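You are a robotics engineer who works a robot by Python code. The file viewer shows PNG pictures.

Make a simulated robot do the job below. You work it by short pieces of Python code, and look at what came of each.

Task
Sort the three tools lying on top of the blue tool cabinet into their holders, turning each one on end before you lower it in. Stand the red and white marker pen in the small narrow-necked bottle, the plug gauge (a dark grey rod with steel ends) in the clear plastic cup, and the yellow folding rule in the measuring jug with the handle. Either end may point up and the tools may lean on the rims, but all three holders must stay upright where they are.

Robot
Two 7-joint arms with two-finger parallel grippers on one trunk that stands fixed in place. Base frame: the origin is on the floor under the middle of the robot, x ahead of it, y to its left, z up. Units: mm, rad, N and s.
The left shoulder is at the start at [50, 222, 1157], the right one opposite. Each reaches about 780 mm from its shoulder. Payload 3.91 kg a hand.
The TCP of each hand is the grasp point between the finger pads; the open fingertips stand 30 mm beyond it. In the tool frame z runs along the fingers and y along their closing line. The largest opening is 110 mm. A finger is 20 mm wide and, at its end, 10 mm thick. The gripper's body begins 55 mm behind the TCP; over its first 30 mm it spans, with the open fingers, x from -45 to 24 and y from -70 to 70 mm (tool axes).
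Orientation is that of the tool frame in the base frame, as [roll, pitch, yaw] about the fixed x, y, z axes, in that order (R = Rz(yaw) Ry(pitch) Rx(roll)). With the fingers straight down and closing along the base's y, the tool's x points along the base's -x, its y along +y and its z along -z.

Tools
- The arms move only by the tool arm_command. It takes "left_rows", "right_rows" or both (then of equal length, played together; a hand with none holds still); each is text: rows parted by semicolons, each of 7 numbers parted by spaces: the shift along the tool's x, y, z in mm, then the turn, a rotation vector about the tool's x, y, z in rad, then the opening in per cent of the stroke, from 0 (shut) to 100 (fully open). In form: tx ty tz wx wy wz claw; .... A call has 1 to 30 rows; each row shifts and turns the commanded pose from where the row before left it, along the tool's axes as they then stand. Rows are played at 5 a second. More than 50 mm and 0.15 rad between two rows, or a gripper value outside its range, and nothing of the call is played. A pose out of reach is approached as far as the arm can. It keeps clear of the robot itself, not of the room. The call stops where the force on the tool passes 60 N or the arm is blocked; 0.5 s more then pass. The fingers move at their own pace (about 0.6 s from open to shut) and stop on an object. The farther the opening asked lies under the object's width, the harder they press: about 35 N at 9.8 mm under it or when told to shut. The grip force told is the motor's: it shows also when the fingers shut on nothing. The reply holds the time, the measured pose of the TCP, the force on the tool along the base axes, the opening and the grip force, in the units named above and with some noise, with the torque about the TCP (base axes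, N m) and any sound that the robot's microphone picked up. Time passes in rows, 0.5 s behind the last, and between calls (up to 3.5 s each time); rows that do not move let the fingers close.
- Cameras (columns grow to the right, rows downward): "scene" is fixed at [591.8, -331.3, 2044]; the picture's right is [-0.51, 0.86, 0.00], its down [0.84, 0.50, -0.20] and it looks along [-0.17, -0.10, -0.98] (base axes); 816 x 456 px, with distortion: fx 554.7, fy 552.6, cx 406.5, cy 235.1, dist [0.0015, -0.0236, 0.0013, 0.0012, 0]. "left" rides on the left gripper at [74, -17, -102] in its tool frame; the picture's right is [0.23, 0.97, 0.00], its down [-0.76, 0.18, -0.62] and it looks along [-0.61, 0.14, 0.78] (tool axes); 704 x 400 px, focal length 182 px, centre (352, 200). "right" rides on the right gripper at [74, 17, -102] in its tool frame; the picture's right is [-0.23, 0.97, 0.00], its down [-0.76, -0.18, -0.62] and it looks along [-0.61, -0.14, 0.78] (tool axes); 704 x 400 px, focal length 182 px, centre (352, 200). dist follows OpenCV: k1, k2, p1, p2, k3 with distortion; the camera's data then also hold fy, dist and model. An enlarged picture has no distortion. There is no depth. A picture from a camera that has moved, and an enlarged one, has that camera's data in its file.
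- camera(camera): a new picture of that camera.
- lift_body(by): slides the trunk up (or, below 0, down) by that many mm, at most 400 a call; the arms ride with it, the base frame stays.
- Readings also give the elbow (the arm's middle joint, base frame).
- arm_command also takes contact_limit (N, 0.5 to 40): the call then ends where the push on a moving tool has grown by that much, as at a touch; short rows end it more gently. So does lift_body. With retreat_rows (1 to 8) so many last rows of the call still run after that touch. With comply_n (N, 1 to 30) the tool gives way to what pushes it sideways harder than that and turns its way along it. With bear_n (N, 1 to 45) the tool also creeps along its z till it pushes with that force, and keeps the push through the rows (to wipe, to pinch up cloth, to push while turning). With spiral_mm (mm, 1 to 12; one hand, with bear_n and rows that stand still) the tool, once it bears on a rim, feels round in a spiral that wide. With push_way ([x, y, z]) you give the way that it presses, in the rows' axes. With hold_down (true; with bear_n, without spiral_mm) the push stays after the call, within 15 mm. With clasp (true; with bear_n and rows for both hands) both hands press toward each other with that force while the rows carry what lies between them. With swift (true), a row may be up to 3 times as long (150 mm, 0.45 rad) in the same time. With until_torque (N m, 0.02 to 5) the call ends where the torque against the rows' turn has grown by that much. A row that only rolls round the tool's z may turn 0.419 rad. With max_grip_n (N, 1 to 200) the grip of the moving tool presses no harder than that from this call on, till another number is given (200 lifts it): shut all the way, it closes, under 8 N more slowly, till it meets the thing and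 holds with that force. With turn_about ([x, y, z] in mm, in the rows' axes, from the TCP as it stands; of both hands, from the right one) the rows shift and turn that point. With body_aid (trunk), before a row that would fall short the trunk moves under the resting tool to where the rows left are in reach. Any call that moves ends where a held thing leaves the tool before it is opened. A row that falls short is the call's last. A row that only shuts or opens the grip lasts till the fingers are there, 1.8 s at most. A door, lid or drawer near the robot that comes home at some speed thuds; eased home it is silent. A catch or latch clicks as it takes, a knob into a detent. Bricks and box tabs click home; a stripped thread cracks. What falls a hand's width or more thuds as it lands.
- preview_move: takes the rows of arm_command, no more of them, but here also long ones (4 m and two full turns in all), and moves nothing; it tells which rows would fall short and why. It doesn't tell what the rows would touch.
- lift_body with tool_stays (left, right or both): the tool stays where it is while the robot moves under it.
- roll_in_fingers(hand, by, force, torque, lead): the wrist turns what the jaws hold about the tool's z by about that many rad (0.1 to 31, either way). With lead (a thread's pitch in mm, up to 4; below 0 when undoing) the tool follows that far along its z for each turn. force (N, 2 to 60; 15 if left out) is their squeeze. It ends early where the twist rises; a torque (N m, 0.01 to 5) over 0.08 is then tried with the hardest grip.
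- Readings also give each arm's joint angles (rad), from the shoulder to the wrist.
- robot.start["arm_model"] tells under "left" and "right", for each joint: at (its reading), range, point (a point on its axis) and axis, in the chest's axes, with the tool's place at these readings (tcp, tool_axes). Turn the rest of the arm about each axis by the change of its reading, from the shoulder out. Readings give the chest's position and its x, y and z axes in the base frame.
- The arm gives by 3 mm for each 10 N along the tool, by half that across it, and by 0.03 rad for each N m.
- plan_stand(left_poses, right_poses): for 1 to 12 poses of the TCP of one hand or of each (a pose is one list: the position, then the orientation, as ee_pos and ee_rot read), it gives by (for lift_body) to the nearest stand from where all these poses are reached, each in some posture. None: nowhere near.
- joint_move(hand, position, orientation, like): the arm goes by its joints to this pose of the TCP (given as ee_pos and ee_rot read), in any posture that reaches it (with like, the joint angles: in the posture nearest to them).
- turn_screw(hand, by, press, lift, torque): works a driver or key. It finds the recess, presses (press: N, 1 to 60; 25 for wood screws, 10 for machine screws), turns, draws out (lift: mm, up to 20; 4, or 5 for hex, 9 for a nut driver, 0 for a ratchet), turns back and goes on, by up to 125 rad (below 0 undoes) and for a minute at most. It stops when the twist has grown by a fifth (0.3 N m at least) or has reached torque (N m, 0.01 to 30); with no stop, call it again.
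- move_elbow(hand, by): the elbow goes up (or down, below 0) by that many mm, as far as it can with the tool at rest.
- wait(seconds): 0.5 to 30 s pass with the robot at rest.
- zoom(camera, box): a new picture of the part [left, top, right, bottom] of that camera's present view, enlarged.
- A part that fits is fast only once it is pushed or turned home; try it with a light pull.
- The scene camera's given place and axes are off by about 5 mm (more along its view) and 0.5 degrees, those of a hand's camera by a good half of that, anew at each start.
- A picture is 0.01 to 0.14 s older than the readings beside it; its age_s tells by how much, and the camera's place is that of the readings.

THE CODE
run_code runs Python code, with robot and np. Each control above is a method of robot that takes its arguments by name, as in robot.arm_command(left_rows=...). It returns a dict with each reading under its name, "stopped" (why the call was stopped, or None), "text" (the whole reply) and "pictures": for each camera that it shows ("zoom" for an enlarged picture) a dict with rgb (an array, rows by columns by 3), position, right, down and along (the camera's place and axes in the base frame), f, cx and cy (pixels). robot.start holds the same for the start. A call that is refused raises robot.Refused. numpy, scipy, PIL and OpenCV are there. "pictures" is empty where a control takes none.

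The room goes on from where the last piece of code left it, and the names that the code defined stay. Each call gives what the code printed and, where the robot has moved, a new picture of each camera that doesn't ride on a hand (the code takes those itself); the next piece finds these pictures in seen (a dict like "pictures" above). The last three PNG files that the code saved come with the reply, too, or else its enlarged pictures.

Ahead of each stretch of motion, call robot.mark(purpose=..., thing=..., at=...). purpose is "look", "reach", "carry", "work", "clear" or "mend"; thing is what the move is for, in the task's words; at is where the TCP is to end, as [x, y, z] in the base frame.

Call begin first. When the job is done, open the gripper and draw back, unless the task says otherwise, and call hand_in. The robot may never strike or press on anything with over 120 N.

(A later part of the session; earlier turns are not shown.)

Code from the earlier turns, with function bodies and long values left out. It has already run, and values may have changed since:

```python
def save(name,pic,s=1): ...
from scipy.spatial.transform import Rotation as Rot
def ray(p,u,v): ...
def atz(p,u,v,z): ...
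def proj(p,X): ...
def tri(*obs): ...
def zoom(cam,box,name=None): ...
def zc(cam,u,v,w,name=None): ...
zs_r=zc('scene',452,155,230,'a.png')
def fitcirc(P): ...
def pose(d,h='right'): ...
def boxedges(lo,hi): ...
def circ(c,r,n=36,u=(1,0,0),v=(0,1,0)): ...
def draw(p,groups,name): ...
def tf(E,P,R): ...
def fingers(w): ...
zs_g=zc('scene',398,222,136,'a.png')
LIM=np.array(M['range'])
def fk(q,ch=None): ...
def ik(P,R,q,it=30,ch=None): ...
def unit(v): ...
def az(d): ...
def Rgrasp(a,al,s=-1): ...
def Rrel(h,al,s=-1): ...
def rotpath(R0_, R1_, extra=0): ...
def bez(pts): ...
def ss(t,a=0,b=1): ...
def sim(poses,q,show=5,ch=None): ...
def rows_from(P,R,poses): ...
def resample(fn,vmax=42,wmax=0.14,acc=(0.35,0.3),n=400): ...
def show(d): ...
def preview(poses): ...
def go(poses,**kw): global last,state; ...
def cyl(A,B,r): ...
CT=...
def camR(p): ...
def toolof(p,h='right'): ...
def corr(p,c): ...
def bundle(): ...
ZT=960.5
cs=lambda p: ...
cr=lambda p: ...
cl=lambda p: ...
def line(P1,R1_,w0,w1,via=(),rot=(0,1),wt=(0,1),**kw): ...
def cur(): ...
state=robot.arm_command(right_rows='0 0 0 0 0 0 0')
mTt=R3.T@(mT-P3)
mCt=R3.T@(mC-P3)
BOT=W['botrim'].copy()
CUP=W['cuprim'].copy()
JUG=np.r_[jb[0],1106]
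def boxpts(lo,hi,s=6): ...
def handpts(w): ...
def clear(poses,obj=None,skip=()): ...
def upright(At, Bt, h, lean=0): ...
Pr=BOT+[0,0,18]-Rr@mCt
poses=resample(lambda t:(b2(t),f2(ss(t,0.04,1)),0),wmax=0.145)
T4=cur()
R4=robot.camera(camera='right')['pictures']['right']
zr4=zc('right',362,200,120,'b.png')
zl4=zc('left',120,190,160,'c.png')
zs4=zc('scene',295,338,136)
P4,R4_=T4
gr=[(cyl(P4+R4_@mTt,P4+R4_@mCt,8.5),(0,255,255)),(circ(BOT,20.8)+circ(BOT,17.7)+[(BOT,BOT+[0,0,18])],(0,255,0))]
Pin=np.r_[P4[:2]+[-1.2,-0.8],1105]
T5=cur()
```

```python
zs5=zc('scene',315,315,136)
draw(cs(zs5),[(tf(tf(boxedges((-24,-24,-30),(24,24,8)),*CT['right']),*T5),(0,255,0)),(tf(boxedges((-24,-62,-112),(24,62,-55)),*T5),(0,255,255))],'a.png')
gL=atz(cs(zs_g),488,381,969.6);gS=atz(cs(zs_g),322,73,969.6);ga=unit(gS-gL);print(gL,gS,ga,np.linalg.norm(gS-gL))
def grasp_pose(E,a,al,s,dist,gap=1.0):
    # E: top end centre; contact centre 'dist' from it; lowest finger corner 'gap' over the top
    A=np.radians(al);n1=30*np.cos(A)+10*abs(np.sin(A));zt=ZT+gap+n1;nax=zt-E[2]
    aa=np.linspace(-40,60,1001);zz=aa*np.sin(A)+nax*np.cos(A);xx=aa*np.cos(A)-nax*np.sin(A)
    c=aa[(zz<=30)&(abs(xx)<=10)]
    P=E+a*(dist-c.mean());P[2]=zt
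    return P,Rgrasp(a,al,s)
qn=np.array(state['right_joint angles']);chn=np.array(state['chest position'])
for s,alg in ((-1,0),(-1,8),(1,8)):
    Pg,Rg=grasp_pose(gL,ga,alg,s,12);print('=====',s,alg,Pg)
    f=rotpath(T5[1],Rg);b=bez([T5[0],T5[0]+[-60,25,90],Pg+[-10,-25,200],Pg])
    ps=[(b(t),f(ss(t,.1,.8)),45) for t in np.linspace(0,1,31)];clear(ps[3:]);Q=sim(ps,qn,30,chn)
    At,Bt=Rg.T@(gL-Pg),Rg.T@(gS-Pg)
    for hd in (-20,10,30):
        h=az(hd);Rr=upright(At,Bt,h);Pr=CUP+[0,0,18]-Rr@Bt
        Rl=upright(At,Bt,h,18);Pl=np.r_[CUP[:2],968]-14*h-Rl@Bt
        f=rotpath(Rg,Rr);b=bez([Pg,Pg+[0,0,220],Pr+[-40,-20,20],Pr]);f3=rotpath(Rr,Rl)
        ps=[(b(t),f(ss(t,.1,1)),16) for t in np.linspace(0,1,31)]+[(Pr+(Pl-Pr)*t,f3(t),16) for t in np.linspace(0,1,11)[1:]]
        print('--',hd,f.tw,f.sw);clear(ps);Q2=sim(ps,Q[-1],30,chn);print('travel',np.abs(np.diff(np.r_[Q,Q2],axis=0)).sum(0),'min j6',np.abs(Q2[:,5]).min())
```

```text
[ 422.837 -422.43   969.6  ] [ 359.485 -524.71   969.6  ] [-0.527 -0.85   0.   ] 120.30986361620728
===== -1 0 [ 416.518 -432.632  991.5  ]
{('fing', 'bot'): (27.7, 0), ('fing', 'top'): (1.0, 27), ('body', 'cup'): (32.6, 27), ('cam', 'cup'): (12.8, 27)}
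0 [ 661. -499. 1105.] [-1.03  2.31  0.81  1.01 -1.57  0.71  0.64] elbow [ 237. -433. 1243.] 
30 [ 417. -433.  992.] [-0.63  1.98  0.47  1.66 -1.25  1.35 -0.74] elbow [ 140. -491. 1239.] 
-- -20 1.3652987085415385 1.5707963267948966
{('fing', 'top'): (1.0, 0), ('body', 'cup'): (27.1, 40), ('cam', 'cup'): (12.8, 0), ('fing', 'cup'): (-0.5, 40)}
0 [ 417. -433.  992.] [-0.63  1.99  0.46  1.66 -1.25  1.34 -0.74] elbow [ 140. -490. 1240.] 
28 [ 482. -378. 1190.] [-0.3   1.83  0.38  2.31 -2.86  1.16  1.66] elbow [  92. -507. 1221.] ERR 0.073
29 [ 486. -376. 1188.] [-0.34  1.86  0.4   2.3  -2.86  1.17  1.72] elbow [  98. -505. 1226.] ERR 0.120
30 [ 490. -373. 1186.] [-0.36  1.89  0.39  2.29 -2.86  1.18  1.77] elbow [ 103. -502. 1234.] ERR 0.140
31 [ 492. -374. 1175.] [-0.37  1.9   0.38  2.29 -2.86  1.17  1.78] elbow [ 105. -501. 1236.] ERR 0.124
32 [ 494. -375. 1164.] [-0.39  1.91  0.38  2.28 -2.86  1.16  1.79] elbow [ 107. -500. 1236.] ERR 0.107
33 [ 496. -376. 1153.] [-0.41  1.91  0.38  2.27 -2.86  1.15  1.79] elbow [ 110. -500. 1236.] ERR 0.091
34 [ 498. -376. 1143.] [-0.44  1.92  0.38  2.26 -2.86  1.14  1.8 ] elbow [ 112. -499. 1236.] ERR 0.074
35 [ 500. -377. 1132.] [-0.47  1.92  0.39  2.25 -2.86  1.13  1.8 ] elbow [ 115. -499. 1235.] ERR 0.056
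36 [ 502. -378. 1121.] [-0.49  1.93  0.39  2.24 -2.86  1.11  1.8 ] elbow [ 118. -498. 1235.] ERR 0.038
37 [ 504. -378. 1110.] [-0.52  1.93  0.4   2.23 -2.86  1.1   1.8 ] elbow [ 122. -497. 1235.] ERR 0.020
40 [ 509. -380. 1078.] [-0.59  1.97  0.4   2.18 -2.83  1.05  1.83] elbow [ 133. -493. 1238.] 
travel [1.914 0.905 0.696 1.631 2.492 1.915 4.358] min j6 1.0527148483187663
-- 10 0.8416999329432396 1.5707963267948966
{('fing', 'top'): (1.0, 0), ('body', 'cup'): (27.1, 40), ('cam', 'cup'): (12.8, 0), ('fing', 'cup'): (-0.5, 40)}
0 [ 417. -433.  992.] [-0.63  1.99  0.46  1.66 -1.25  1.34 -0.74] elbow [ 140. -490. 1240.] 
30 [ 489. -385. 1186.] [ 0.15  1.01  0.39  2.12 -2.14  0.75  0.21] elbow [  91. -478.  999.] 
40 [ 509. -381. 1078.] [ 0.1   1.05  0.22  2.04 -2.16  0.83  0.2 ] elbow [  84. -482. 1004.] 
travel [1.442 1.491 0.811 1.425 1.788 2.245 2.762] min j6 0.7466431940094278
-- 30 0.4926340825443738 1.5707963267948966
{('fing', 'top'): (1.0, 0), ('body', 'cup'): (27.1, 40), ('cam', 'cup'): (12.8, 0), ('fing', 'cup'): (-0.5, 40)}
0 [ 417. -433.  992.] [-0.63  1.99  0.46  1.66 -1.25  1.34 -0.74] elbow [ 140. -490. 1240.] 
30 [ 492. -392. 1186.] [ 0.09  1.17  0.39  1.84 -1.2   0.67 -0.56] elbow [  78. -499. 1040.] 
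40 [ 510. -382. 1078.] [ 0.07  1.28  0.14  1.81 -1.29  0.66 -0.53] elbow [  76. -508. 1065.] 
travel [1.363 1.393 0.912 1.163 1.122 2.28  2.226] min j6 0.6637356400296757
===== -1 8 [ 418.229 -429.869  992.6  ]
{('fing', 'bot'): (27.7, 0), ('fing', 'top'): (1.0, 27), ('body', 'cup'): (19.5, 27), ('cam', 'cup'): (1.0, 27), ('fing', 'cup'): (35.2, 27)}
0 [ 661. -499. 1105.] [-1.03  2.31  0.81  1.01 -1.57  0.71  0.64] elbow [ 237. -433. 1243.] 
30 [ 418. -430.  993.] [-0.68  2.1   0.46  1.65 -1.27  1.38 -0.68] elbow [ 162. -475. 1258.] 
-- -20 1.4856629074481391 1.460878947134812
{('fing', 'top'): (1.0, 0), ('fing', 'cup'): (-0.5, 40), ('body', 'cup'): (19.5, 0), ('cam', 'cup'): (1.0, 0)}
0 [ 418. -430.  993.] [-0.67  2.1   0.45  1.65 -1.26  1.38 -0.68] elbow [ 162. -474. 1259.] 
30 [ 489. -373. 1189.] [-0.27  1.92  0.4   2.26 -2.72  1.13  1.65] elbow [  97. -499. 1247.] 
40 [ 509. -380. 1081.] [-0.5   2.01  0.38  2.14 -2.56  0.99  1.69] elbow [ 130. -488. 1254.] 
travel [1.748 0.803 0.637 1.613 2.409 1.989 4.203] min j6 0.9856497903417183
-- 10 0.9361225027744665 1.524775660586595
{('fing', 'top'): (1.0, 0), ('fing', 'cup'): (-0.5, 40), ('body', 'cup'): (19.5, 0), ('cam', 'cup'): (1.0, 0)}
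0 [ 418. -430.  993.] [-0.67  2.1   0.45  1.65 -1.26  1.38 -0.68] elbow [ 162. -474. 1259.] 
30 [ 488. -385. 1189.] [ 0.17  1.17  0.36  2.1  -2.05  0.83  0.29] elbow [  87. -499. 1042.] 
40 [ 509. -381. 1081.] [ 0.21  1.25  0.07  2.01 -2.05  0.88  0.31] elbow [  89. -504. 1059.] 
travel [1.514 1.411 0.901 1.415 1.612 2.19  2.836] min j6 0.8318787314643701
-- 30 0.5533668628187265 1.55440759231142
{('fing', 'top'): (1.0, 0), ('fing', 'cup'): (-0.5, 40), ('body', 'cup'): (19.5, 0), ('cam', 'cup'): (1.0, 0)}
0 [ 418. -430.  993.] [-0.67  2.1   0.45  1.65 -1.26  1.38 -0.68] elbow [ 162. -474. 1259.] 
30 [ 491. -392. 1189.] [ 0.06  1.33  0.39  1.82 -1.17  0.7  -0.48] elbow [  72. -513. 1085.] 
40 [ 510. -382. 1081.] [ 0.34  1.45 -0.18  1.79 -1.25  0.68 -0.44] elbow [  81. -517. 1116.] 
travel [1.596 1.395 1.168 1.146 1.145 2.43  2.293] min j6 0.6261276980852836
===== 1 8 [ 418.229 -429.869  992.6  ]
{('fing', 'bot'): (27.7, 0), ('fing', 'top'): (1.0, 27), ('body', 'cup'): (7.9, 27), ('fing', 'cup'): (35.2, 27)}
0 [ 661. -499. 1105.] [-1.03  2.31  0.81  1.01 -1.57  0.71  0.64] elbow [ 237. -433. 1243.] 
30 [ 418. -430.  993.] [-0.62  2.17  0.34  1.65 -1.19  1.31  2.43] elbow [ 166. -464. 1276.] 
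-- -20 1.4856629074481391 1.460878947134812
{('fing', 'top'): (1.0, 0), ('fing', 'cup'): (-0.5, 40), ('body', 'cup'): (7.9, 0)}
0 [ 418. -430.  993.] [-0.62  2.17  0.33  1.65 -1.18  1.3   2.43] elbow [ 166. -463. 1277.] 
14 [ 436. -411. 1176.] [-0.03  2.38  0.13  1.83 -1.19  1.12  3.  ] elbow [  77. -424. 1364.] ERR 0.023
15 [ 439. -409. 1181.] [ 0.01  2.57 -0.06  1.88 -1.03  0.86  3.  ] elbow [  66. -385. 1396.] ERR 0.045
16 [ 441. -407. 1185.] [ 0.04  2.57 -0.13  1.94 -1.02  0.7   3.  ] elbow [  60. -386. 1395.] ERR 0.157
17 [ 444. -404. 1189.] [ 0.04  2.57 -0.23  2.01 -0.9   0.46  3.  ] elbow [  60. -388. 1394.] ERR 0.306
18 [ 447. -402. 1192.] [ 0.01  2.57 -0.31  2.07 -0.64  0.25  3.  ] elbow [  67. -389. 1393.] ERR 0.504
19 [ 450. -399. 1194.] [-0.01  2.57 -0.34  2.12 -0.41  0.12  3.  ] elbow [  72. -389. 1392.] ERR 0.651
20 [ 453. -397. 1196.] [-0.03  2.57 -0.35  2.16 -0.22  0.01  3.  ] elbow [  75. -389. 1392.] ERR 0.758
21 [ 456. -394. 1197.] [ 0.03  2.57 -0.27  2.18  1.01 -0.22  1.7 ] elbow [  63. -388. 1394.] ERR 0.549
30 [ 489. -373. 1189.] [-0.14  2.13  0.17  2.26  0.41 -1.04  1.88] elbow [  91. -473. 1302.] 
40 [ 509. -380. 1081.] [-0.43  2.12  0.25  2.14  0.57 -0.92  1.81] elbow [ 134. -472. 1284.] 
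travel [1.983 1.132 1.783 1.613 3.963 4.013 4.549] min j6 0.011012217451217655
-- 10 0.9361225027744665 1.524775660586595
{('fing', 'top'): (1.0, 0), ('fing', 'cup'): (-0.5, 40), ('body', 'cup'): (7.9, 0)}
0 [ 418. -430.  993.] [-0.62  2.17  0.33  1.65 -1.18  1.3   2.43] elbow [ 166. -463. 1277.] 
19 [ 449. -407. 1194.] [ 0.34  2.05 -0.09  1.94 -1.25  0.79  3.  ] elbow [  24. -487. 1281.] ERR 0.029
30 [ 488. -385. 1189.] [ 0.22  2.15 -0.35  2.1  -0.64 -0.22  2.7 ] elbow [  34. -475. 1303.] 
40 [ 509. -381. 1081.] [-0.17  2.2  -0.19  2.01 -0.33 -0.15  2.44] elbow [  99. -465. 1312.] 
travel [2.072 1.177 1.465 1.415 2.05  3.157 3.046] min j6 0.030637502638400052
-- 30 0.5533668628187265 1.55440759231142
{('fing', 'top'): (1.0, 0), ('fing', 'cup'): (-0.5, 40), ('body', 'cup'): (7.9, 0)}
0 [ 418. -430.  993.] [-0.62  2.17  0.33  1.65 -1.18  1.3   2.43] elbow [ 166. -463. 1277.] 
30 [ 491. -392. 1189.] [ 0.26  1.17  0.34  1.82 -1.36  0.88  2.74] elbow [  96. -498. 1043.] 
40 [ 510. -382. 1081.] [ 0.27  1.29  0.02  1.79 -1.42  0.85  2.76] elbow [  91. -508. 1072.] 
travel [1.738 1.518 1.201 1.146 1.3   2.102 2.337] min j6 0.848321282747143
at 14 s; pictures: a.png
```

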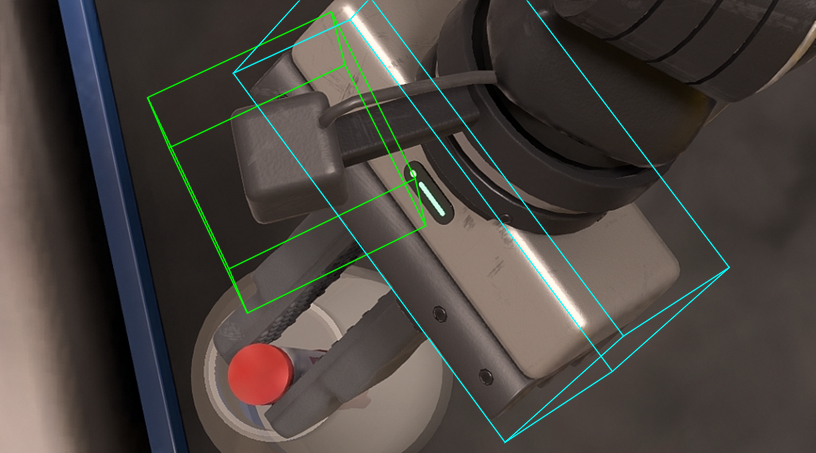

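```python
_hp=handpts
def handpts(w):
    d=_hp(w);d['cam']=boxpts((-15,-15,-28),(15,15,8))@CT['right'][1].T+CT['right'][0];return d
def rep(ps,q,ch):
    import io,contextlib
    s=io.StringIO()
    with contextlib.redirect_stdout(s): Q=sim(ps,q,0,ch)
    E=np.array([fk(x,ch)[2][3] for x in Q]);m=np.minimum(Q-LIM[:,0],LIM[:,1]-Q).min(0)
    print('  errs',s.getvalue().count('ERR'),'q',Q[-1].round(2),'elb',E[-1].round(0),'minz',E[:,2].min().round(0),'margin',m.round(2),'j6min %.2f'%np.abs(Q[:,5]).min(),'travel %.1f'%np.abs(np.diff(Q,axis=0)).sum())
    return Q[-1]
alg=10
Pg,Rg=grasp_pose(gL,ga,alg,-1,12)
f=rotpath(T5[1],Rg);b=bez([T5[0],T5[0]+[-60,25,90],Pg+[-10,-25,200],Pg])
ps=[(b(t),f(ss(t,.1,.8)),45) for t in np.linspace(0,1,31)];clear(ps[3:]);qg=rep(ps,qn,chn)
At,Bt=Rg.T@(gL-Pg),Rg.T@(gS-Pg)
for hd in (-5,-10,-30,-20):
    h=az(hd);Rr=upright(At,Bt,h,4);Pr=CUP+[0,0,18]-Rr@Bt
    Rl=upright(At,Bt,h,18);Pl=np.r_[CUP[:2],968]-14*h-Rl@Bt
    f=rotpath(Rg,Rr);b=bez([Pg,Pg+[0,0,220],Pr+[-40,-20,20],Pr]);f3=rotpath(Rr,Rl)
    ps=[(b(t),f(ss(t,.1,1)),16) for t in np.linspace(0,1,31)]+[(Pr+(Pl-Pr)*t,f3(t),16) for t in np.linspace(0,1,11)[1:]]
    print('--',hd);ql=rep(ps,qg,chn)
rA=atz(cs(zs_r),365,33,993.5);rB=atz(cs(zs_r),464,412,993.5);print(rA,rB,np.linalg.norm(rA-rB))
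for nm,E,F in (('A',rA,rB),('B',rB,rA)):
  for alr in (0,20,40):
    for s in (-1,1):
        a=unit(F-E);E2=E-[0,0,12];F2=F-[0,0,12]
        P_,R_=grasp_pose(E2,a,alr,s,60,gap=12)
        f=rotpath(Rl,R_);b=bez([Pl,Pl+[-60,20,70],P_+[0,0,150],P_])
        print('==',nm,alr,s,'tw %.2f'%f.tw);q1=rep([(b(t),f(ss(t,.1,.9)),45) for t in np.linspace(0,1,31)],ql,chn)
        At_,Bt_=R_.T@(E2-P_),R_.T@(F2-P_);h=az(-55);Rj=upright(At_,Bt_,h);Pj=JUG+[0,0,20]-Rj@Bt_
        f=rotpath(R_,Rj)
        if abs(q1[6]+f.tw)>3.2:f=rotpath(R_,Rj,-np.sign(f.tw))
        b=bez([P_,P_+[0,0,300],Pj+[-100,100,20],Pj]);print('   tw %.2f'%f.tw,end='')
        rep([(b(t),f(ss(t,.1,1)),16) for t in np.linspace(0,1,31)]+[(Pj-[0,0,d],Rj,16) for d in range(20,170,20)],q1,chn)
```

```text
{('fing', 'bot'): (27.7, 0), ('fing', 'top'): (1.0, 27), ('fing', 'cup'): (32.6, 27), ('body', 'cup'): (16.2, 27), ('cam', 'cup'): (4.4, 27)}
  errs 0 q [-0.69  2.12  0.46  1.65 -1.27  1.39 -0.67] elb [ 168. -470. 1261.] minz 1243.0 margin [0.12 0.26 1.76 0.86 1.25 0.34 2.18] j6min 0.71 travel 5.4
-- -5
  errs 0 q [-0.34  1.83  0.29  2.1  -2.4   0.71  1.25] elb [  95. -508. 1217.] minz 1175.0 margin [0.47 0.37 2.09 0.35 0.46 0.43 1.76] j6min 0.71 travel 7.5
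-- -10
  errs 0 q [-0.4   1.88  0.33  2.11 -2.46  0.8   1.39] elb [ 105. -503. 1229.] minz 1205.0 margin [0.47 0.36 2.09 0.32 0.39 0.43 1.61] j6min 0.80 travel 7.5
-- -30
  errs 0 q [-0.56  2.16  0.42  2.11 -2.43  1.13  1.84] elb [ 158. -464. 1283.] minz 1262.0 margin [0.47 0.31 2.09 0.33 0.39 0.43 1.16] j6min 1.13 travel 7.1
-- -20
  errs 0 q [-0.49  2.02  0.39  2.13 -2.49  0.97  1.64] elb [ 130. -487. 1258.] minz 1258.0 margin [0.47 0.35 2.09 0.31 0.34 0.43 1.36] j6min 0.97 travel 7.3
[ 131.533 -525.672  993.5  ] [ 300.888 -365.646  993.5  ] 233.00111395188227
== A 0 -1 tw 2.04
  errs 13 q [-1.12  0.96  1.52  2.23 -1.58  1.98  2.43] elb [ -90. -476. 1078.] minz 1076.0 margin [0.   0.55 0.75 0.18 0.37 0.   0.49] j6min 0.97 travel 9.7
   tw -1.42  errs 18 q [-0.2   2.4  -0.59  1.96 -2.86  1.09  2.62] elb [ 109. -431. 1351.] minz 1075.0 margin [0.   0.16 0.24 0.29 0.   0.   0.38] j6min 1.08 travel 15.5
== A 0 1 tw -1.11
  errs 13 q [-1.12  0.96  1.52  2.23 -1.58  1.98 -0.71] elb [ -90. -476. 1078.] minz 1023.0 margin [0.   0.55 0.75 0.18 0.37 0.   1.36] j6min 0.97 travel 12.3
   tw -1.42  errs 18 q [-0.22  2.41 -0.59  1.96 -2.86  1.09 -0.5 ] elb [ 112. -428. 1353.] minz 1075.0 margin [0.   0.15 0.24 0.29 0.   0.   1.26] j6min 1.08 travel 15.4
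== A 20 -1 tw 2.22
  errs 0 q [-0.96  0.79  1.53  2.11 -1.43  1.92  2.25] elb [-110. -447. 1034.] minz 1031.0 margin [0.18 0.55 0.89 0.17 0.37 0.   0.62] j6min 0.97 travel 9.6
   tw -1.67  errs 17 q [-0.3   1.32  0.73  1.88 -2.73  1.36  0.96] elb [  46. -513. 1084.] minz 1034.0 margin [0.   0.86 0.14 0.4  0.13 0.   0.57] j6min 1.36 travel 10.9
== A 20 1 tw -0.93
  errs 0 q [-0.96  0.79  1.53  2.11 -1.43  1.93 -0.9 ] elb [-109. -447. 1033.] minz 1033.0 margin [0.19 0.55 0.89 0.17 0.37 0.   1.36] j6min 0.97 travel 10.7
   tw -1.67  errs 17 q [-0.31  1.32  0.74  1.88 -2.73  1.36 -2.18] elb [  46. -513. 1084.] minz 1033.0 margin [0.   0.85 0.14 0.4  0.13 0.   0.69] j6min 1.36 travel 10.9
== A 40 -1 tw 2.39
  errs 0 q [-0.8   0.66  1.51  1.97 -1.28  1.91  2.11] elb [-109. -421.  991.] minz 988.0 margin [0.35 0.55 0.97 0.15 0.37 0.   0.7 ] j6min 0.97 travel 9.4
   tw -1.77  errs 12 q [-0.14  1.53  0.6   1.66 -2.29  1.51  0.87] elb [  66. -520. 1144.] minz 993.0 margin [0.   0.6  0.15 0.54 0.57 0.   0.64] j6min 1.51 travel 11.6
== A 40 1 tw -0.75
  errs 0 q [-0.78  0.66  1.51  1.97 -1.29  1.93 -1.03] elb [-106. -421.  988.] minz 988.0 margin [0.37 0.55 0.98 0.15 0.37 0.   1.36] j6min 0.97 travel 10.6
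   tw -1.77  errs 12 q [-0.11  1.53  0.58  1.66 -2.29  1.51 -2.27] elb [  66. -520. 1144.] minz 991.0 margin [0.   0.6  0.15 0.54 0.57 0.   0.58] j6min 1.51 travel 11.6
== B 0 -1 tw -1.11
  errs 0 q [ 0.67  2.02 -0.71  2.28 -1.29  1.35 -0.37] elb [ -12. -495. 1249.] minz 1226.0 margin [0.66 0.54 1.86 0.21 0.37 0.4  1.36] j6min 0.97 travel 7.4
   tw 1.72  errs 5 q [-0.21  2.4  -0.59  1.96 -2.86  1.09  2.63] elb [ 110. -430. 1351.] minz 1237.0 margin [0.94 0.16 1.86 0.24 0.   0.29 0.37] j6min 1.08 travel 11.1
== B 0 1 tw 2.04
  errs 6 q [-0.76  1.28  1.08  2.28 -1.54  1.93  2.86] elb [   9. -512. 1090.] minz 1090.0 margin [0.39 0.55 1.4  0.21 0.37 0.   0.1 ] j6min 0.97 travel 7.8
   tw -4.57  errs 12 q [-0.24  2.44 -0.6   1.96 -2.86  1.08 -0.47] elb [ 118. -422. 1356.] minz 1089.0 margin [0.02 0.13 0.73 0.24 0.   0.   0.09] j6min 0.99 travel 17.7
== B 20 -1 tw -1.30
  errs 0 q [-0.02  2.04 -0.1   2.22 -1.31  1.55 -0.17] elb [  72. -487. 1280.] minz 1249.0 margin [0.66 0.45 2.18 0.23 0.37 0.31 1.36] j6min 0.97 travel 6.2
   tw 1.96  errs 0 q [ 0.48  1.96 -0.55  1.88 -2.5   1.04  1.53] elb [  17. -501. 1246.] minz 1246.0 margin [1.13 0.11 2.01 0.29 0.36 0.19 1.47] j6min 1.04 travel 8.4
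== B 20 1 tw 1.84
  errs 0 q [-0.04  2.13 -0.12  2.22 -1.27  1.46  2.94] elb [  76. -476. 1301.] minz 1239.0 margin [0.66 0.43 2.18 0.23 0.37 0.29 0.06] j6min 0.97 travel 6.0
   tw -4.33  errs 0 q [ 0.44  1.99 -0.54  1.88 -2.49  1.02 -1.58] elb [  18. -498. 1254.] minz 1254.0 margin [1.11 0.22 2.03 0.29 0.37 0.11 0.06] j6min 1.02 travel 11.9
== B 40 -1 tw -1.53
  errs 0 q [-0.48  2.28  0.17  2.13 -1.23  1.63 -0.08] elb [ 158. -445. 1312.] minz 1251.0 margin [0.66 0.25 2.18 0.23 0.37 0.23 1.36] j6min 0.97 travel 6.3
   tw 2.04  errs 0 q [ 0.28  1.99 -0.26  1.66 -1.93  1.1   1.12] elb [  36. -496. 1264.] minz 1264.0 margin [0.67 0.07 2.31 0.39 0.94 0.05 1.88] j6min 1.10 travel 7.7
== B 40 1 tw 1.61
  errs 0 q [-0.45  2.44  0.06  2.13 -1.15  1.48  3.  ] elb [ 167. -413. 1343.] minz 1249.0 margin [0.66 0.13 2.12 0.23 0.37 0.26 0.  ] j6min 0.97 travel 6.3
   tw -4.24  errs 0 q [ 0.33  1.91 -0.23  1.66 -1.99  1.18 -2.06] elb [  37. -504. 1243.] minz 1243.0 margin [0.7  0.07 2.33 0.39 0.88 0.   0.  ] j6min 1.18 travel 12.0
at 14 s; pictures: none, as the robot has not moved
```

```python
P5,R5=cur()
Pc=P5-30*az(-22)+[0,0,45]
robot.mark(purpose='clear',thing='red and white marker pen',at=[float(x) for x in Pc])
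go([(P5,R5,24),(P5,R5,42)]+line(Pc,R5,42,42,vmax=25,acc=(0.35,1.0)))
zl6=zc('left',135,190,118,'c.png')
alg=5
Pg,Rg=grasp_pose(gL,ga,alg,-1,11.5,gap=1.0)
Ppre=Pg+[0,0,45]+6*ga
poses=line(Ppre,Rg,42,42,via=[Pc+[-90,10,50],Ppre+[-10,-35,140]],rot=(0,.85))
clear(poses);r=preview(poses+[(Pg,Rg,42)])
if 'every row' in r['text']:
    robot.mark(purpose='reach',thing='plug gauge',at=[float(x) for x in Pg])
    go(poses)
    T7=cur();R7=robot.camera(camera='right')['pictures']['right'];save('a.png',R7)
    zr7=zc('right',352,170,180)
    draw(cr(zr7),[(tf(fingers(state['right_width']+2),*toolof(zr7)),(0,255,0)),(cyl(gL,gS,7.7),(0,255,255))],'b.png')
```

```text
stopped None
clock 16.7
right_ee_pos [631.3, -491.7, 1149.1]
right_ee_rot [3.133, -0.875, -0.375]
right_ft_force [0.5, 0.9, 0.2]
right_wrist_torque [-0.02, -0.03, -0.01]
right_width 42.5
right_gripper_force 0.1
right_joint angles [-0.866, 2.244, 0.784, 1.162, -1.618, 0.815, 0.677]
right_elbow [207.7, -445.0, 1264.6]
chest position [-0.1, 0.5, 1146.4]
right joints allow a turn about the tool's z of [2.269, -3.665]
rows 7 err [-0.893 -4.177 -0.954] [-0.002 -0.001  0.   ]
{}
every row is in reach
stopped None
clock 20.6
right_ee_pos [416.7, -434.5, 1039.3]
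right_ee_rot [3.136, 0.087, 1.016]
right_ft_force [-0.7, -0.8, 0.2]
right_wrist_torque [0.01, 0.01, 0.01]
right_width 42.5
right_gripper_force 0.0
right_joint angles [-0.695, 1.977, 0.698, 1.63, -1.321, 1.581, -0.7]
right_elbow [145.5, -491.9, 1237.0]
chest position [-0.0, 0.4, 1146.2]
right joints allow a turn about the tool's z of [4.014, -2.269]
rows 17 err [1.895 1.258 1.26 ] [-0.004  0.001  0.   ]
at 21 s; pictures: scene, c.png, a.png, b.png
```

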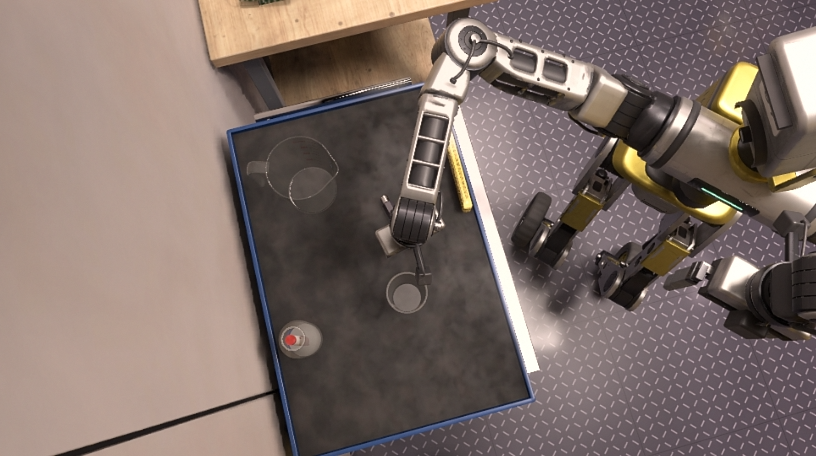

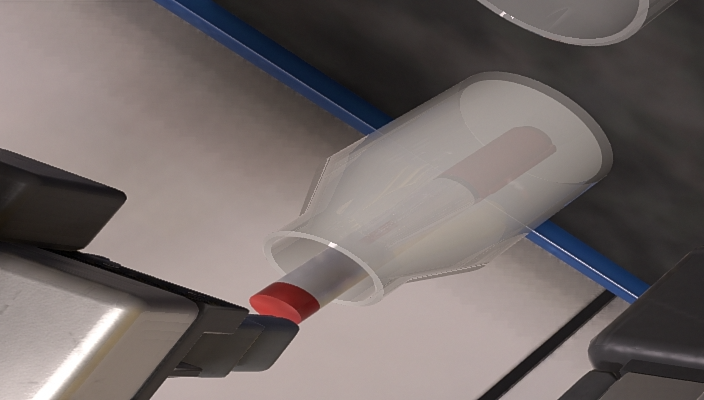

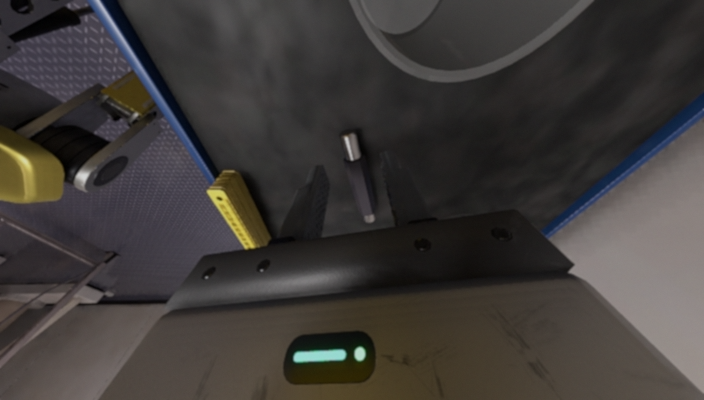

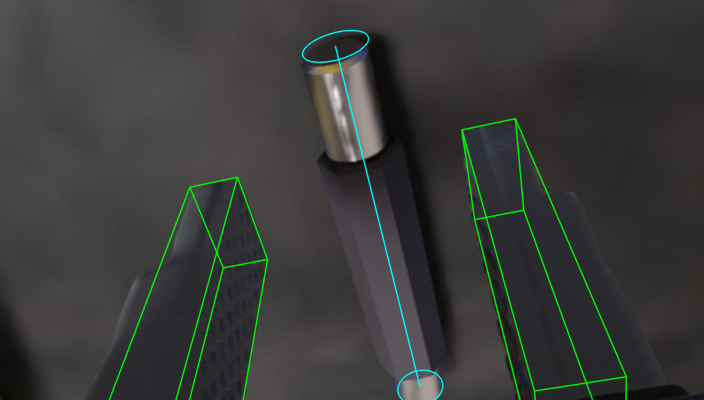

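```python
print(toolof(zr7)[0],T7[0],fk(np.array(state['right_joint angles']),np.array(state['chest position']))[0])
print(tri((cs(zs_g),488,381),(cr(zr7),335.5,52)),atz(cr(zr7),335.5,52,969.6),gL)
print('hex start',tri((cs(zs_g),451,315),(cr(zr7),358,148)))
zl7=zc('left',110,100,220)
gr=[(tf(tf(boxedges((-15,-15,-28),(15,15,8)),*CT['right']),*T7),(0,255,0)),(circ(CUP,37),(0,255,255)),(cyl(gL,gS,7.7),(0,255,255)),(tf(fingers(44),*T7),(0,255,0))]
draw(cl(zl7),gr,'a.png');draw(cr(R7),gr[1:],'b.png')
clear([(Pg,Rg,42)])
```

```text
[ 416.439 -434.199 1037.734] [ 416.57  -434.35  1038.517] [ 415.979 -433.461 1036.636]
(array([ 423.68 , -421.88 ,  975.391]), [0.1, 0.1]) [ 421.867 -423.56   969.6  ] [ 422.837 -422.43   969.6  ]
hex start (array([ 409.728, -443.89 ,  972.117]), [0.5, 0.5])
{('fing', 'top'): (1.0, 0), ('fing', 'cup'): (39.0, 0), ('body', 'cup'): (24.2, 0), ('cam', 'cup'): (11.8, 0)}
at 21 s; pictures: a.png, b.png
```

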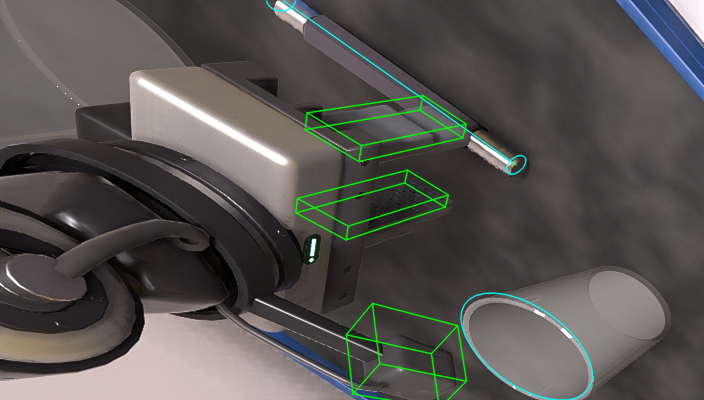

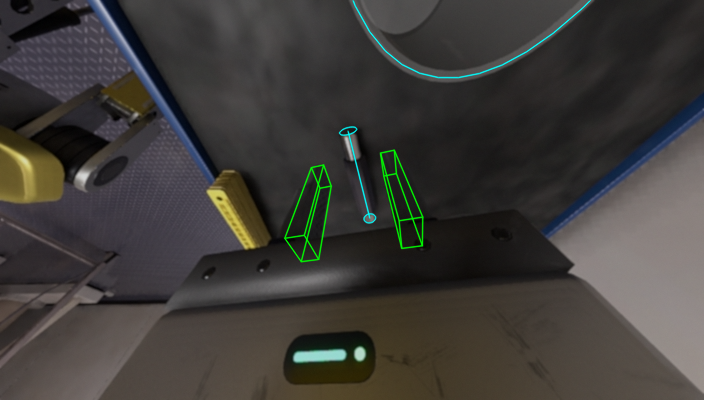

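```python
def cur():
    Pc,Rc=toolof(robot.camera(camera='right')['pictures']['right'])
    Pm,Rm=pose(state);Pf=fk(np.array(state['right_joint angles']),np.array(state['chest position']))[0]
    return .4*Pc+.4*Pm+.2*Pf,Rot.from_matrix([Rc,Rm]).mean().as_matrix()
gL=gL+0.9*ga;gS=gS+0.9*ga
Pg,Rg=grasp_pose(gL,ga,alg,-1,11.5,gap=1.0)
go(line(Pg,Rg,42,42,via=[Pg+[0,0,20]],vmax=20))
T8=cur()
zr8=zc('right',352,170,180)
draw(cr(zr8),[(tf(fingers(state['right_width']+2),*toolof(zr8)),(0,255,0)),(cyl(gL,gS,7.7),(0,255,255))],'b.png')
zl8=zc('left',170,110,160,'a.png')
```

```text
stopped None
clock 22.0
right_ee_pos [417.7, -429.5, 992.6]
right_ee_rot [-3.135, 0.082, 1.015]
right_ft_force [-0.2, 0.5, -0.6]
right_wrist_torque [-0.02, 0.02, -0.01]
right_width 42.5
right_gripper_force 0.1
right_joint angles [-0.773, 1.972, 0.656, 1.658, -1.346, 1.463, -0.679]
right_elbow [147.1, -492.6, 1226.2]
chest position [-0.0, 0.4, 1146.2]
right joints allow a turn about the tool's z of [3.665, -2.269]
rows 6 err [-0.022  1.707  0.872] [0.006 0.005 0.   ]
at 22 s; pictures: scene, b.png, a.png
```

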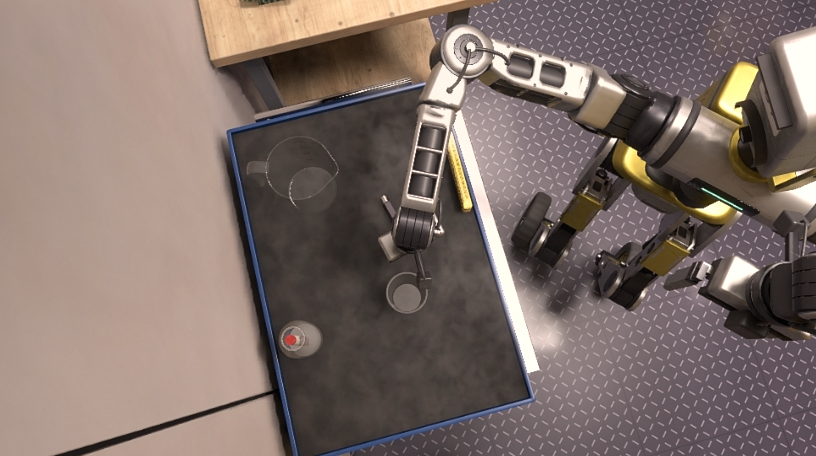

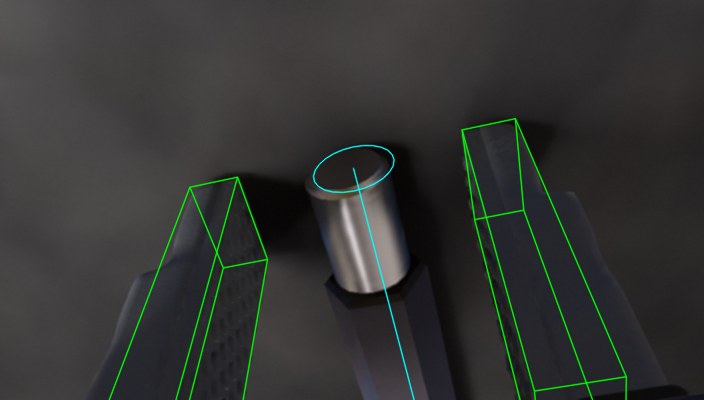

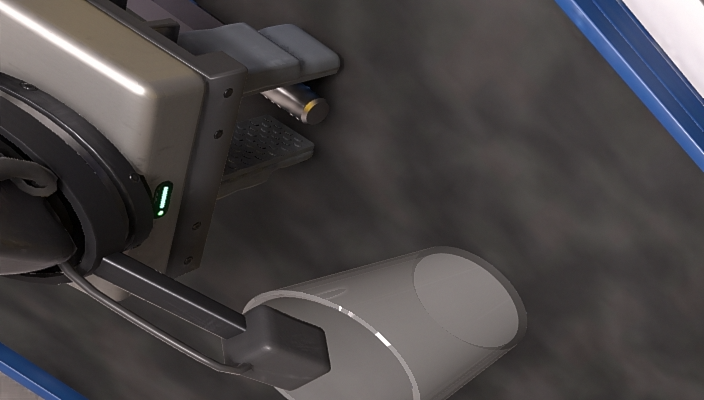

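```python
state=robot.arm_command(right_rows='0 0 0 0 0 0 0');show(state)
P9,R9=cur()
zr9=zc('right',352,190,180,'a.png')
At=R9.T@(gL+0.8*ga-P9);Bt=R9.T@(gS+0.8*ga-P9);At[1]=Bt[1]=0;print(At,Bt)
h=az(-25);Rr=upright(At,Bt,h,2);Pr=CUP+[0,0,20]-Rr@Bt
Rl=upright(At,Bt,h,18);Pl=np.r_[CUP[:2],967]-14*h-Rl@Bt
poses=line(Pr,Rr,0,0,via=[P9+[-3,-5,190],Pr+[-50,-30,25]],rot=(0.08,1),acc=(0.25,0.3))
print(len(poses));clear(poses,np.linspace(At,Bt,20))
print([ (p[0]+p[1]@At).round(0).tolist() for p in poses])
preview(poses+[(Pl,Rl,0)]);rep(poses,np.array(state['right_joint angles']),np.array(state['chest position']))
```

```text
stopped None
clock 22.6
right_ee_pos [418.0, -429.3, 992.6]
right_ee_rot [-3.135, 0.082, 1.015]
right_ft_force [0.3, -0.2, 0.3]
right_wrist_torque [0.0, 0.0, 0.03]
right_width 15.1
right_gripper_force 34.8
right_joint angles [-0.773, 1.974, 0.656, 1.658, -1.344, 1.461, -0.681]
right_elbow [150.6, -488.8, 1227.0]
chest position [-0.0, 0.5, 1146.2]
left_mean force [-0.18, -0.19, -0.21]
right_mean force [-0.01, 0.06, -0.38]
right joints allow a turn about the tool's z of [3.665, -2.269]
[ 8.727  0.    22.944] [-111.174    0.      32.848]
21
{('fing', 'top'): (8.5, 0), ('body', 'cup'): (24.4, 0), ('cam', 'cup'): (19.7, 0), ('obj', 'top'): (15.7, 0), ('obj', 'cup'): (20.0, 20)}
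[[421.0, -424.0, 976.0], [421.0, -424.0, 992.0], [421.0, -424.0, 1018.0], [423.0, -424.0, 1054.0], [428.0, -423.0, 1085.0], [433.0, -422.0, 1105.0], [438.0, -421.0, 1121.0], [443.0, -420.0, 1134.0], [448.0, -419.0, 1145.0], [452.0, -418.0, 1155.0], [457.0, -416.0, 1164.0], [462.0, -415.0, 1172.0], [466.0, -413.0, 1180.0], [471.0, -411.0, 1186.0], [475.0, -408.0, 1192.0], [480.0, -405.0, 1197.0], [486.0, -401.0, 1201.0], [493.0, -397.0, 1204.0], [500.0, -392.0, 1204.0], [509.0, -386.0, 1202.0], [515.0, -383.0, 1200.0]]
every row is in reach
  errs 0 q [-0.44  1.96  0.57  2.25 -2.73  1.26  1.68] elb [ 117. -493. 1250.] minz 1231.0 margin [0.4  0.53 1.91 0.25 0.14 0.38 1.32] j6min 1.26 travel 6.5
at 23 s; pictures: scene, a.png
```

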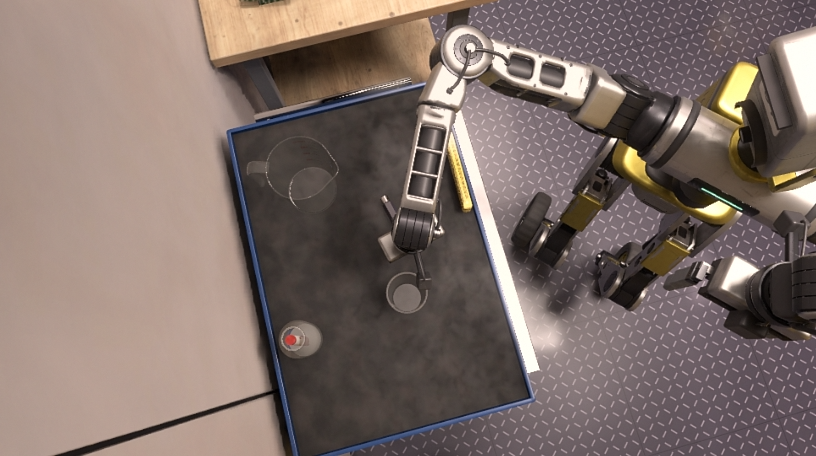

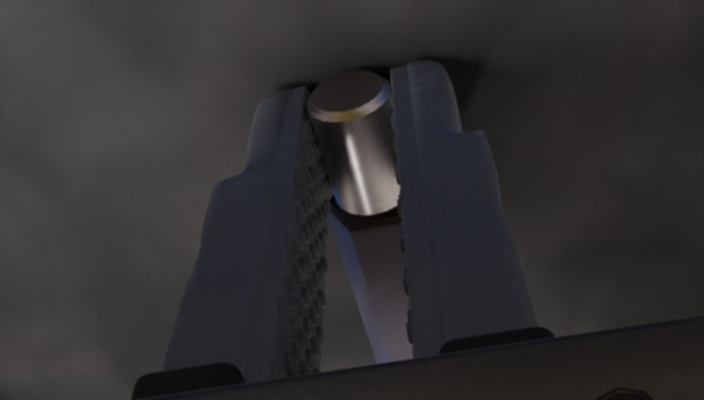

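```python
robot.mark(purpose='carry',thing='plug gauge',at=[float(x) for x in Pl])
go(poses)
T10=cur();P,R=T10
gr=[(cyl(P+R@At,P+R@Bt,7.7),(0,255,255)),(circ(CUP,36.8)+circ(np.r_[CUP[:2],963.5],27),(0,255,0))]
zr10=zc('right',352,190,180);zl10=zc('left',130,170,240);zs10=zc('scene',410,285,136)
draw(cr(zr10),gr,'a.png');draw(cl(zl10),gr,'b.png');draw(cs(zs10),gr,'c.png')
```

```text
stopped stopped in row 7 (right hand): the held thing left the tool; the commanded pose is now the measured one
clock 24.3
right_ee_pos [423.1, -423.2, 1135.5]
right_ee_rot [2.864, -0.037, 0.738]
right_ft_force [0.0, 0.6, -0.4]
right_wrist_torque [0.0, -0.02, 0.04]
right_width 0.1
right_gripper_force 24.2
right_joint angles [-0.457, 1.974, 0.754, 1.735, -1.421, 1.634, -0.326]
right_elbow [120.8, -490.5, 1256.1]
chest position [-0.3, 0.6, 1146.4]
right joints allow a turn about the tool's z of [3.316, -2.618]
stopped in row 7 (right hand) the held thing left the tool; the commanded pose is now the measured one
rows 21 err [-69.854 -50.125 -58.713] [ 0.638 -1.079 -1.073]
at 24 s; pictures: scene, a.png, b.png, c.png
```

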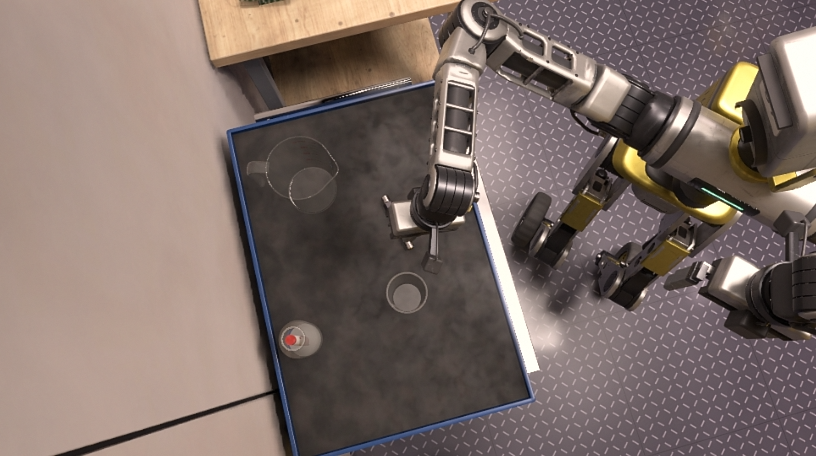

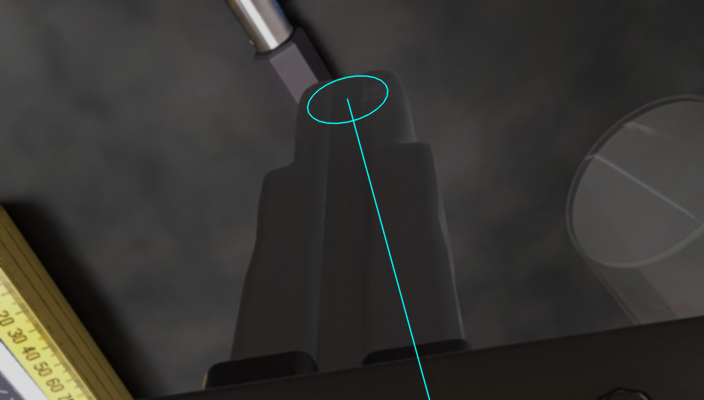

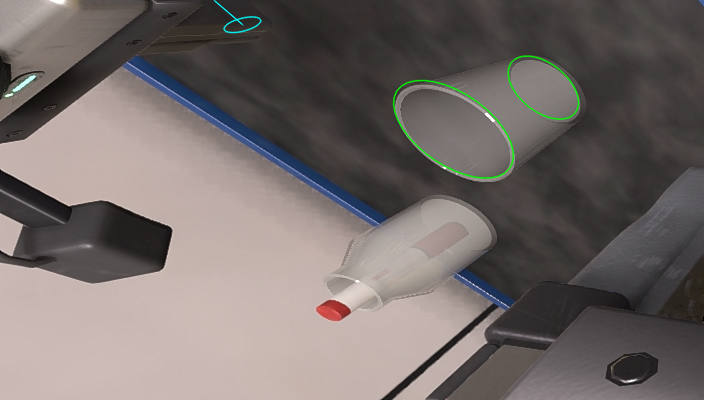

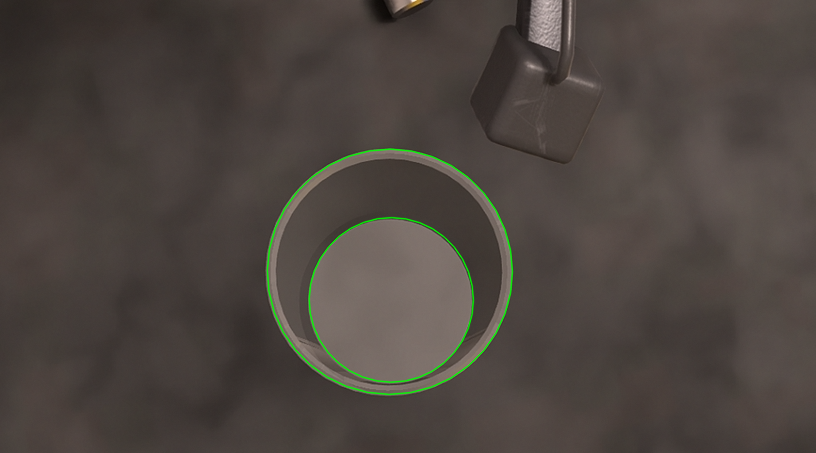

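```python
print(state['text'])
zs11=zc('scene',398,222,136,'a.png')
R11=robot.camera(camera='right')['pictures']['right'];save('b.png',R11)
zr11=zc('right',335,150,118,'c.png')
```

```text
clock: 24.3
left_ee_pos: [341.0, -9.4, 1332.3]
left_ee_rot: [3.141, -0.002, 3.141]
left_ft_force: [-0.8, 0.3, 0.1]
left_wrist_torque: [-0.02, 0.05, 0.04]
left_width: 109.8
left_gripper_force: 0.0
left_joint angles: [2.499, 0.052, -1.606, 1.035, 2.417, -2.011, 1.166]
left_elbow: [230.9, 216.4, 1385.4]
right_ee_pos: [423.1, -423.2, 1135.5]
right_ee_rot: [2.864, -0.037, 0.738]
right_ft_force: [0.0, 0.6, -0.4]
right_wrist_torque: [0.0, -0.02, 0.04]
right_width: 0.1
right_gripper_force: 24.2
right_joint angles: [-0.457, 1.974, 0.754, 1.735, -1.421, 1.634, -0.326]
right_elbow: [120.8, -490.5, 1256.1]
right joints allow a turn about the tool's z of: [3.316, -2.618]
trunk travel left (down, up): [-389.0, 94.0]
chest position: [-0.3, 0.6, 1146.4]
chest axes: [[1.0, 0.0, 0.0002], [0.0, 1.0, -0.0001], [-0.0002, 0.0001, 1.0]]
stopped in row 7 (right hand): the held thing left the tool; the commanded pose is now the measured one
at 24 s; pictures: a.png, b.png, c.png
```

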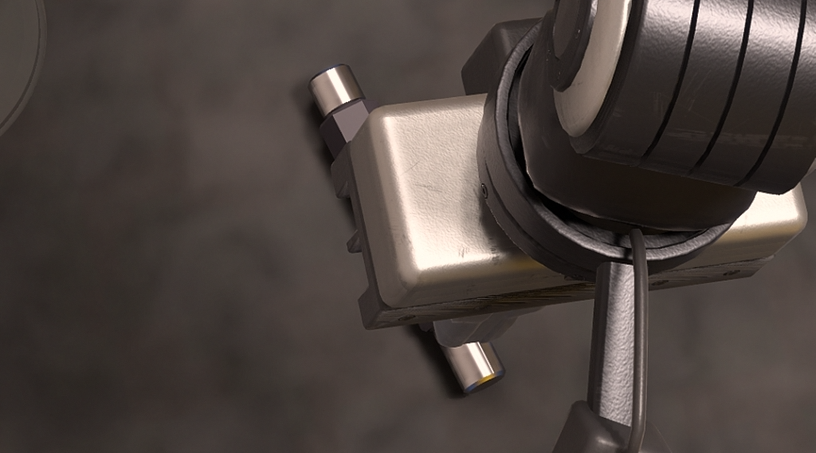

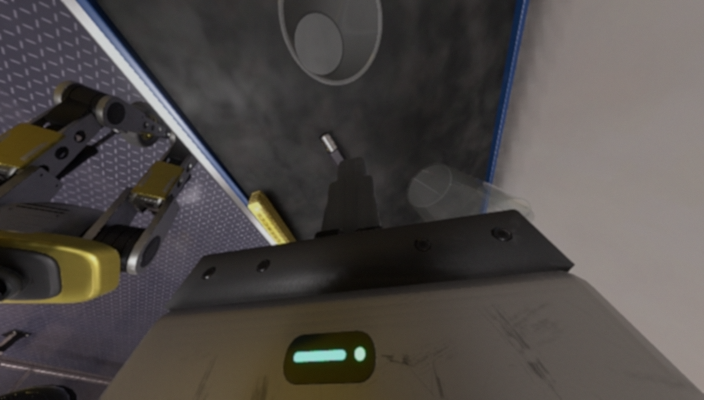

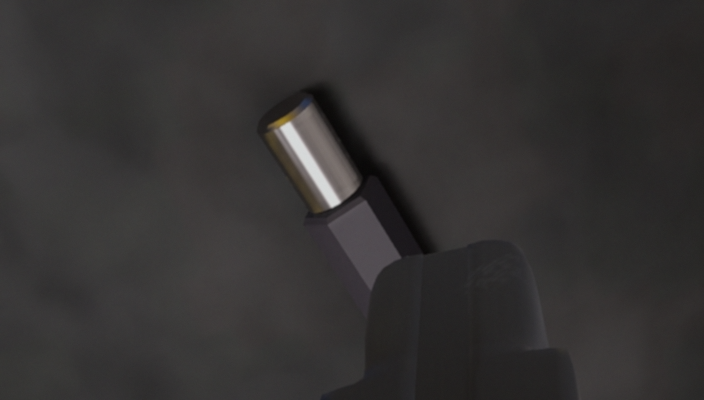

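```python
P,R=toolof(zr8)
for n,a_,b_ in (('end',(350,172),(317,110)),('tip-',(238,177),(341,68)),('tip+',(462,130),(313,146))):
    X,e=tri((cr(zr8),*a_),(cl(zl8),*b_));print(n,X,e,R.T@(X-P))
gL=atz(cs(zs11),485,383,970);gS=atz(cs(zs11),328,72,970);ga=unit(gS-gL);print(gL,gS,ga,atz(cr(zr11),285,113,970))
def handpts(w):
    d={}
    d['fing']=np.vstack([boxpts((-10,w/2,5),(10,w/2+10,30),2.5),boxpts((-10,-w/2-10,5),(10,-w/2,30),2.5),boxpts((-10,w/2,-55),(10,w/2+15,5),2.5),boxpts((-10,-w/2-15,-55),(10,-w/2,5),2.5)])
    t=np.linspace(0,2*np.pi,24)
    fl=np.array([[42*np.cos(x),42*np.sin(x),z] for x in t for z in range(-220,-111,9)])
    d['body']=np.vstack([boxpts((-24,-60,-112),(24,60,-55)),boxpts((-48,-18,-112),(-24,18,-55)),fl])
    d['cam']=boxpts((-14,-14,-26),(14,14,6))@CT['right'][1].T+CT['right'][0]
    return d
from scipy.spatial import cKDTree
def shell(c,r0,r1,z0,z1,bump=None):
    t=np.linspace(0,2*np.pi,240);out=[]
    for u in np.linspace(0,1,int((z1-z0)/1.5)):
        r=r0+(r1-r0)*u+0*t
        if bump is not None: r=r+bump[1]*np.clip(1-np.abs((t-bump[0]+np.pi)%(2*np.pi)-np.pi)/0.6,0,1)*np.clip((u-.6)/.4,0,1)
        out.append(np.c_[c[0]+r*np.cos(t),c[1]+r*np.sin(t),np.full_like(t,z0+(z1-z0)*u)])
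    return np.vstack(out)
TREES={'cup':cKDTree(np.vstack([shell(CUP,29.5,36.8,ZT,CUP[2]),shell(CUP,27,34,ZT,CUP[2])])),
       'jug':cKDTree(np.vstack([shell(JUG,49.5,60,ZT,JUG[2],(np.arctan2(62.5,-34),12)),shell(JUG,47,57.5,ZT,JUG[2],(np.arctan2(62.5,-34),12))]))}
def dist(P,R,w,parts=('fing','body','cam'),obs=('cup','jug')):
    H=handpts(w);return {(k,o):round(float(TREES[o].query(H[k]@R.T+P,distance_upper_bound=40)[0].min()),1) for k in parts for o in obs}
for nm,E,F in (('long',gL,gS),('short',gS,gL)):
    a=unit(F-E)
    for s in (-1,1):
        for dd in (40,46):
            for alg in (15,20,25,30,35):
                P_,R_=grasp_pose(E,a,alg,s,dd,0.5)
                print(nm,s,dd,alg,{k:v for k,v in dist(P_,R_,42).items() if v<40})
```

```text
end [ 422.932 -421.311  971.341] [1.4, 1.4] [11.578  0.692 22.06 ]
tip- [ 402.828 -410.143  962.61 ] [1.6, 1.6] [ 11.224 -22.232  30.977]
tip+ [ 442.061 -430.71   969.386] [0.9, 0.9] [13.8   21.915 23.72 ]
[ 423.988 -422.917  970.   ] [ 358.241 -523.056  970.   ] [-0.549 -0.836  0.   ] [ 422.579 -424.744  970.   ]
long -1 40 15 {('body', 'cup'): 35.9, ('cam', 'cup'): 1.1}
long -1 40 20 {('body', 'cup'): 26.3, ('cam', 'cup'): 0.7}
long -1 40 25 {('body', 'cup'): 16.0, ('cam', 'cup'): 0.5}
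long -1 40 30 {('body', 'cup'): 7.2, ('cam', 'cup'): 0.1}
long -1 40 35 {('fing', 'cup'): 37.2, ('body', 'cup'): 0.7, ('cam', 'cup'): 0.2}
long -1 46 15 {('cam', 'cup'): 0.3}
long -1 46 20 {('body', 'cup'): 31.8, ('cam', 'cup'): 0.5}
long -1 46 25 {('body', 'cup'): 21.6, ('cam', 'cup'): 0.6}
long -1 46 30 {('body', 'cup'): 11.8, ('cam', 'cup'): 0.3}
long -1 46 35 {('body', 'cup'): 3.1, ('cam', 'cup'): 0.1}
long 1 40 15 {('body', 'cup'): 21.0}
long 1 40 20 {('body', 'cup'): 12.9}
long 1 40 25 {('body', 'cup'): 5.2}
long 1 40 30 {('body', 'cup'): 1.1}
long 1 40 35 {('fing', 'cup'): 37.2, ('body', 'cup'): 0.4}
long 1 46 15 {('body', 'cup'): 26.0}
long 1 46 20 {('body', 'cup'): 17.4}
long 1 46 25 {('body', 'cup'): 9.0}
long 1 46 30 {('body', 'cup'): 2.1}
long 1 46 35 {('body', 'cup'): 0.6}
short -1 40 15 {('body', 'jug'): 22.6}
short -1 40 20 {('body', 'jug'): 15.4}
short -1 40 25 {('body', 'jug'): 9.6}
short -1 40 30 {('body', 'jug'): 7.3}
short -1 40 35 {('body', 'jug'): 7.2}
short -1 46 15 {('body', 'jug'): 27.5}
short -1 46 20 {('body', 'jug'): 19.8}
short -1 46 25 {('body', 'jug'): 13.6}
short -1 46 30 {('body', 'jug'): 9.7}
short -1 46 35 {('body', 'jug'): 8.7}
short 1 40 15 {('body', 'jug'): 22.6}
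short 1 40 20 {('body', 'jug'): 15.4}
short 1 40 25 {('body', 'jug'): 9.6}
short 1 40 30 {('body', 'jug'): 7.3}
short 1 40 35 {('body', 'jug'): 7.2}
short 1 46 15 {('body', 'jug'): 27.5}
short 1 46 20 {('body', 'jug'): 19.8}
short 1 46 25 {('body', 'jug'): 13.6}
short 1 46 30 {('body', 'jug'): 9.7}
short 1 46 35 {('body', 'jug'): 8.7}
at 24 s; pictures: none, as the robot has not moved
```

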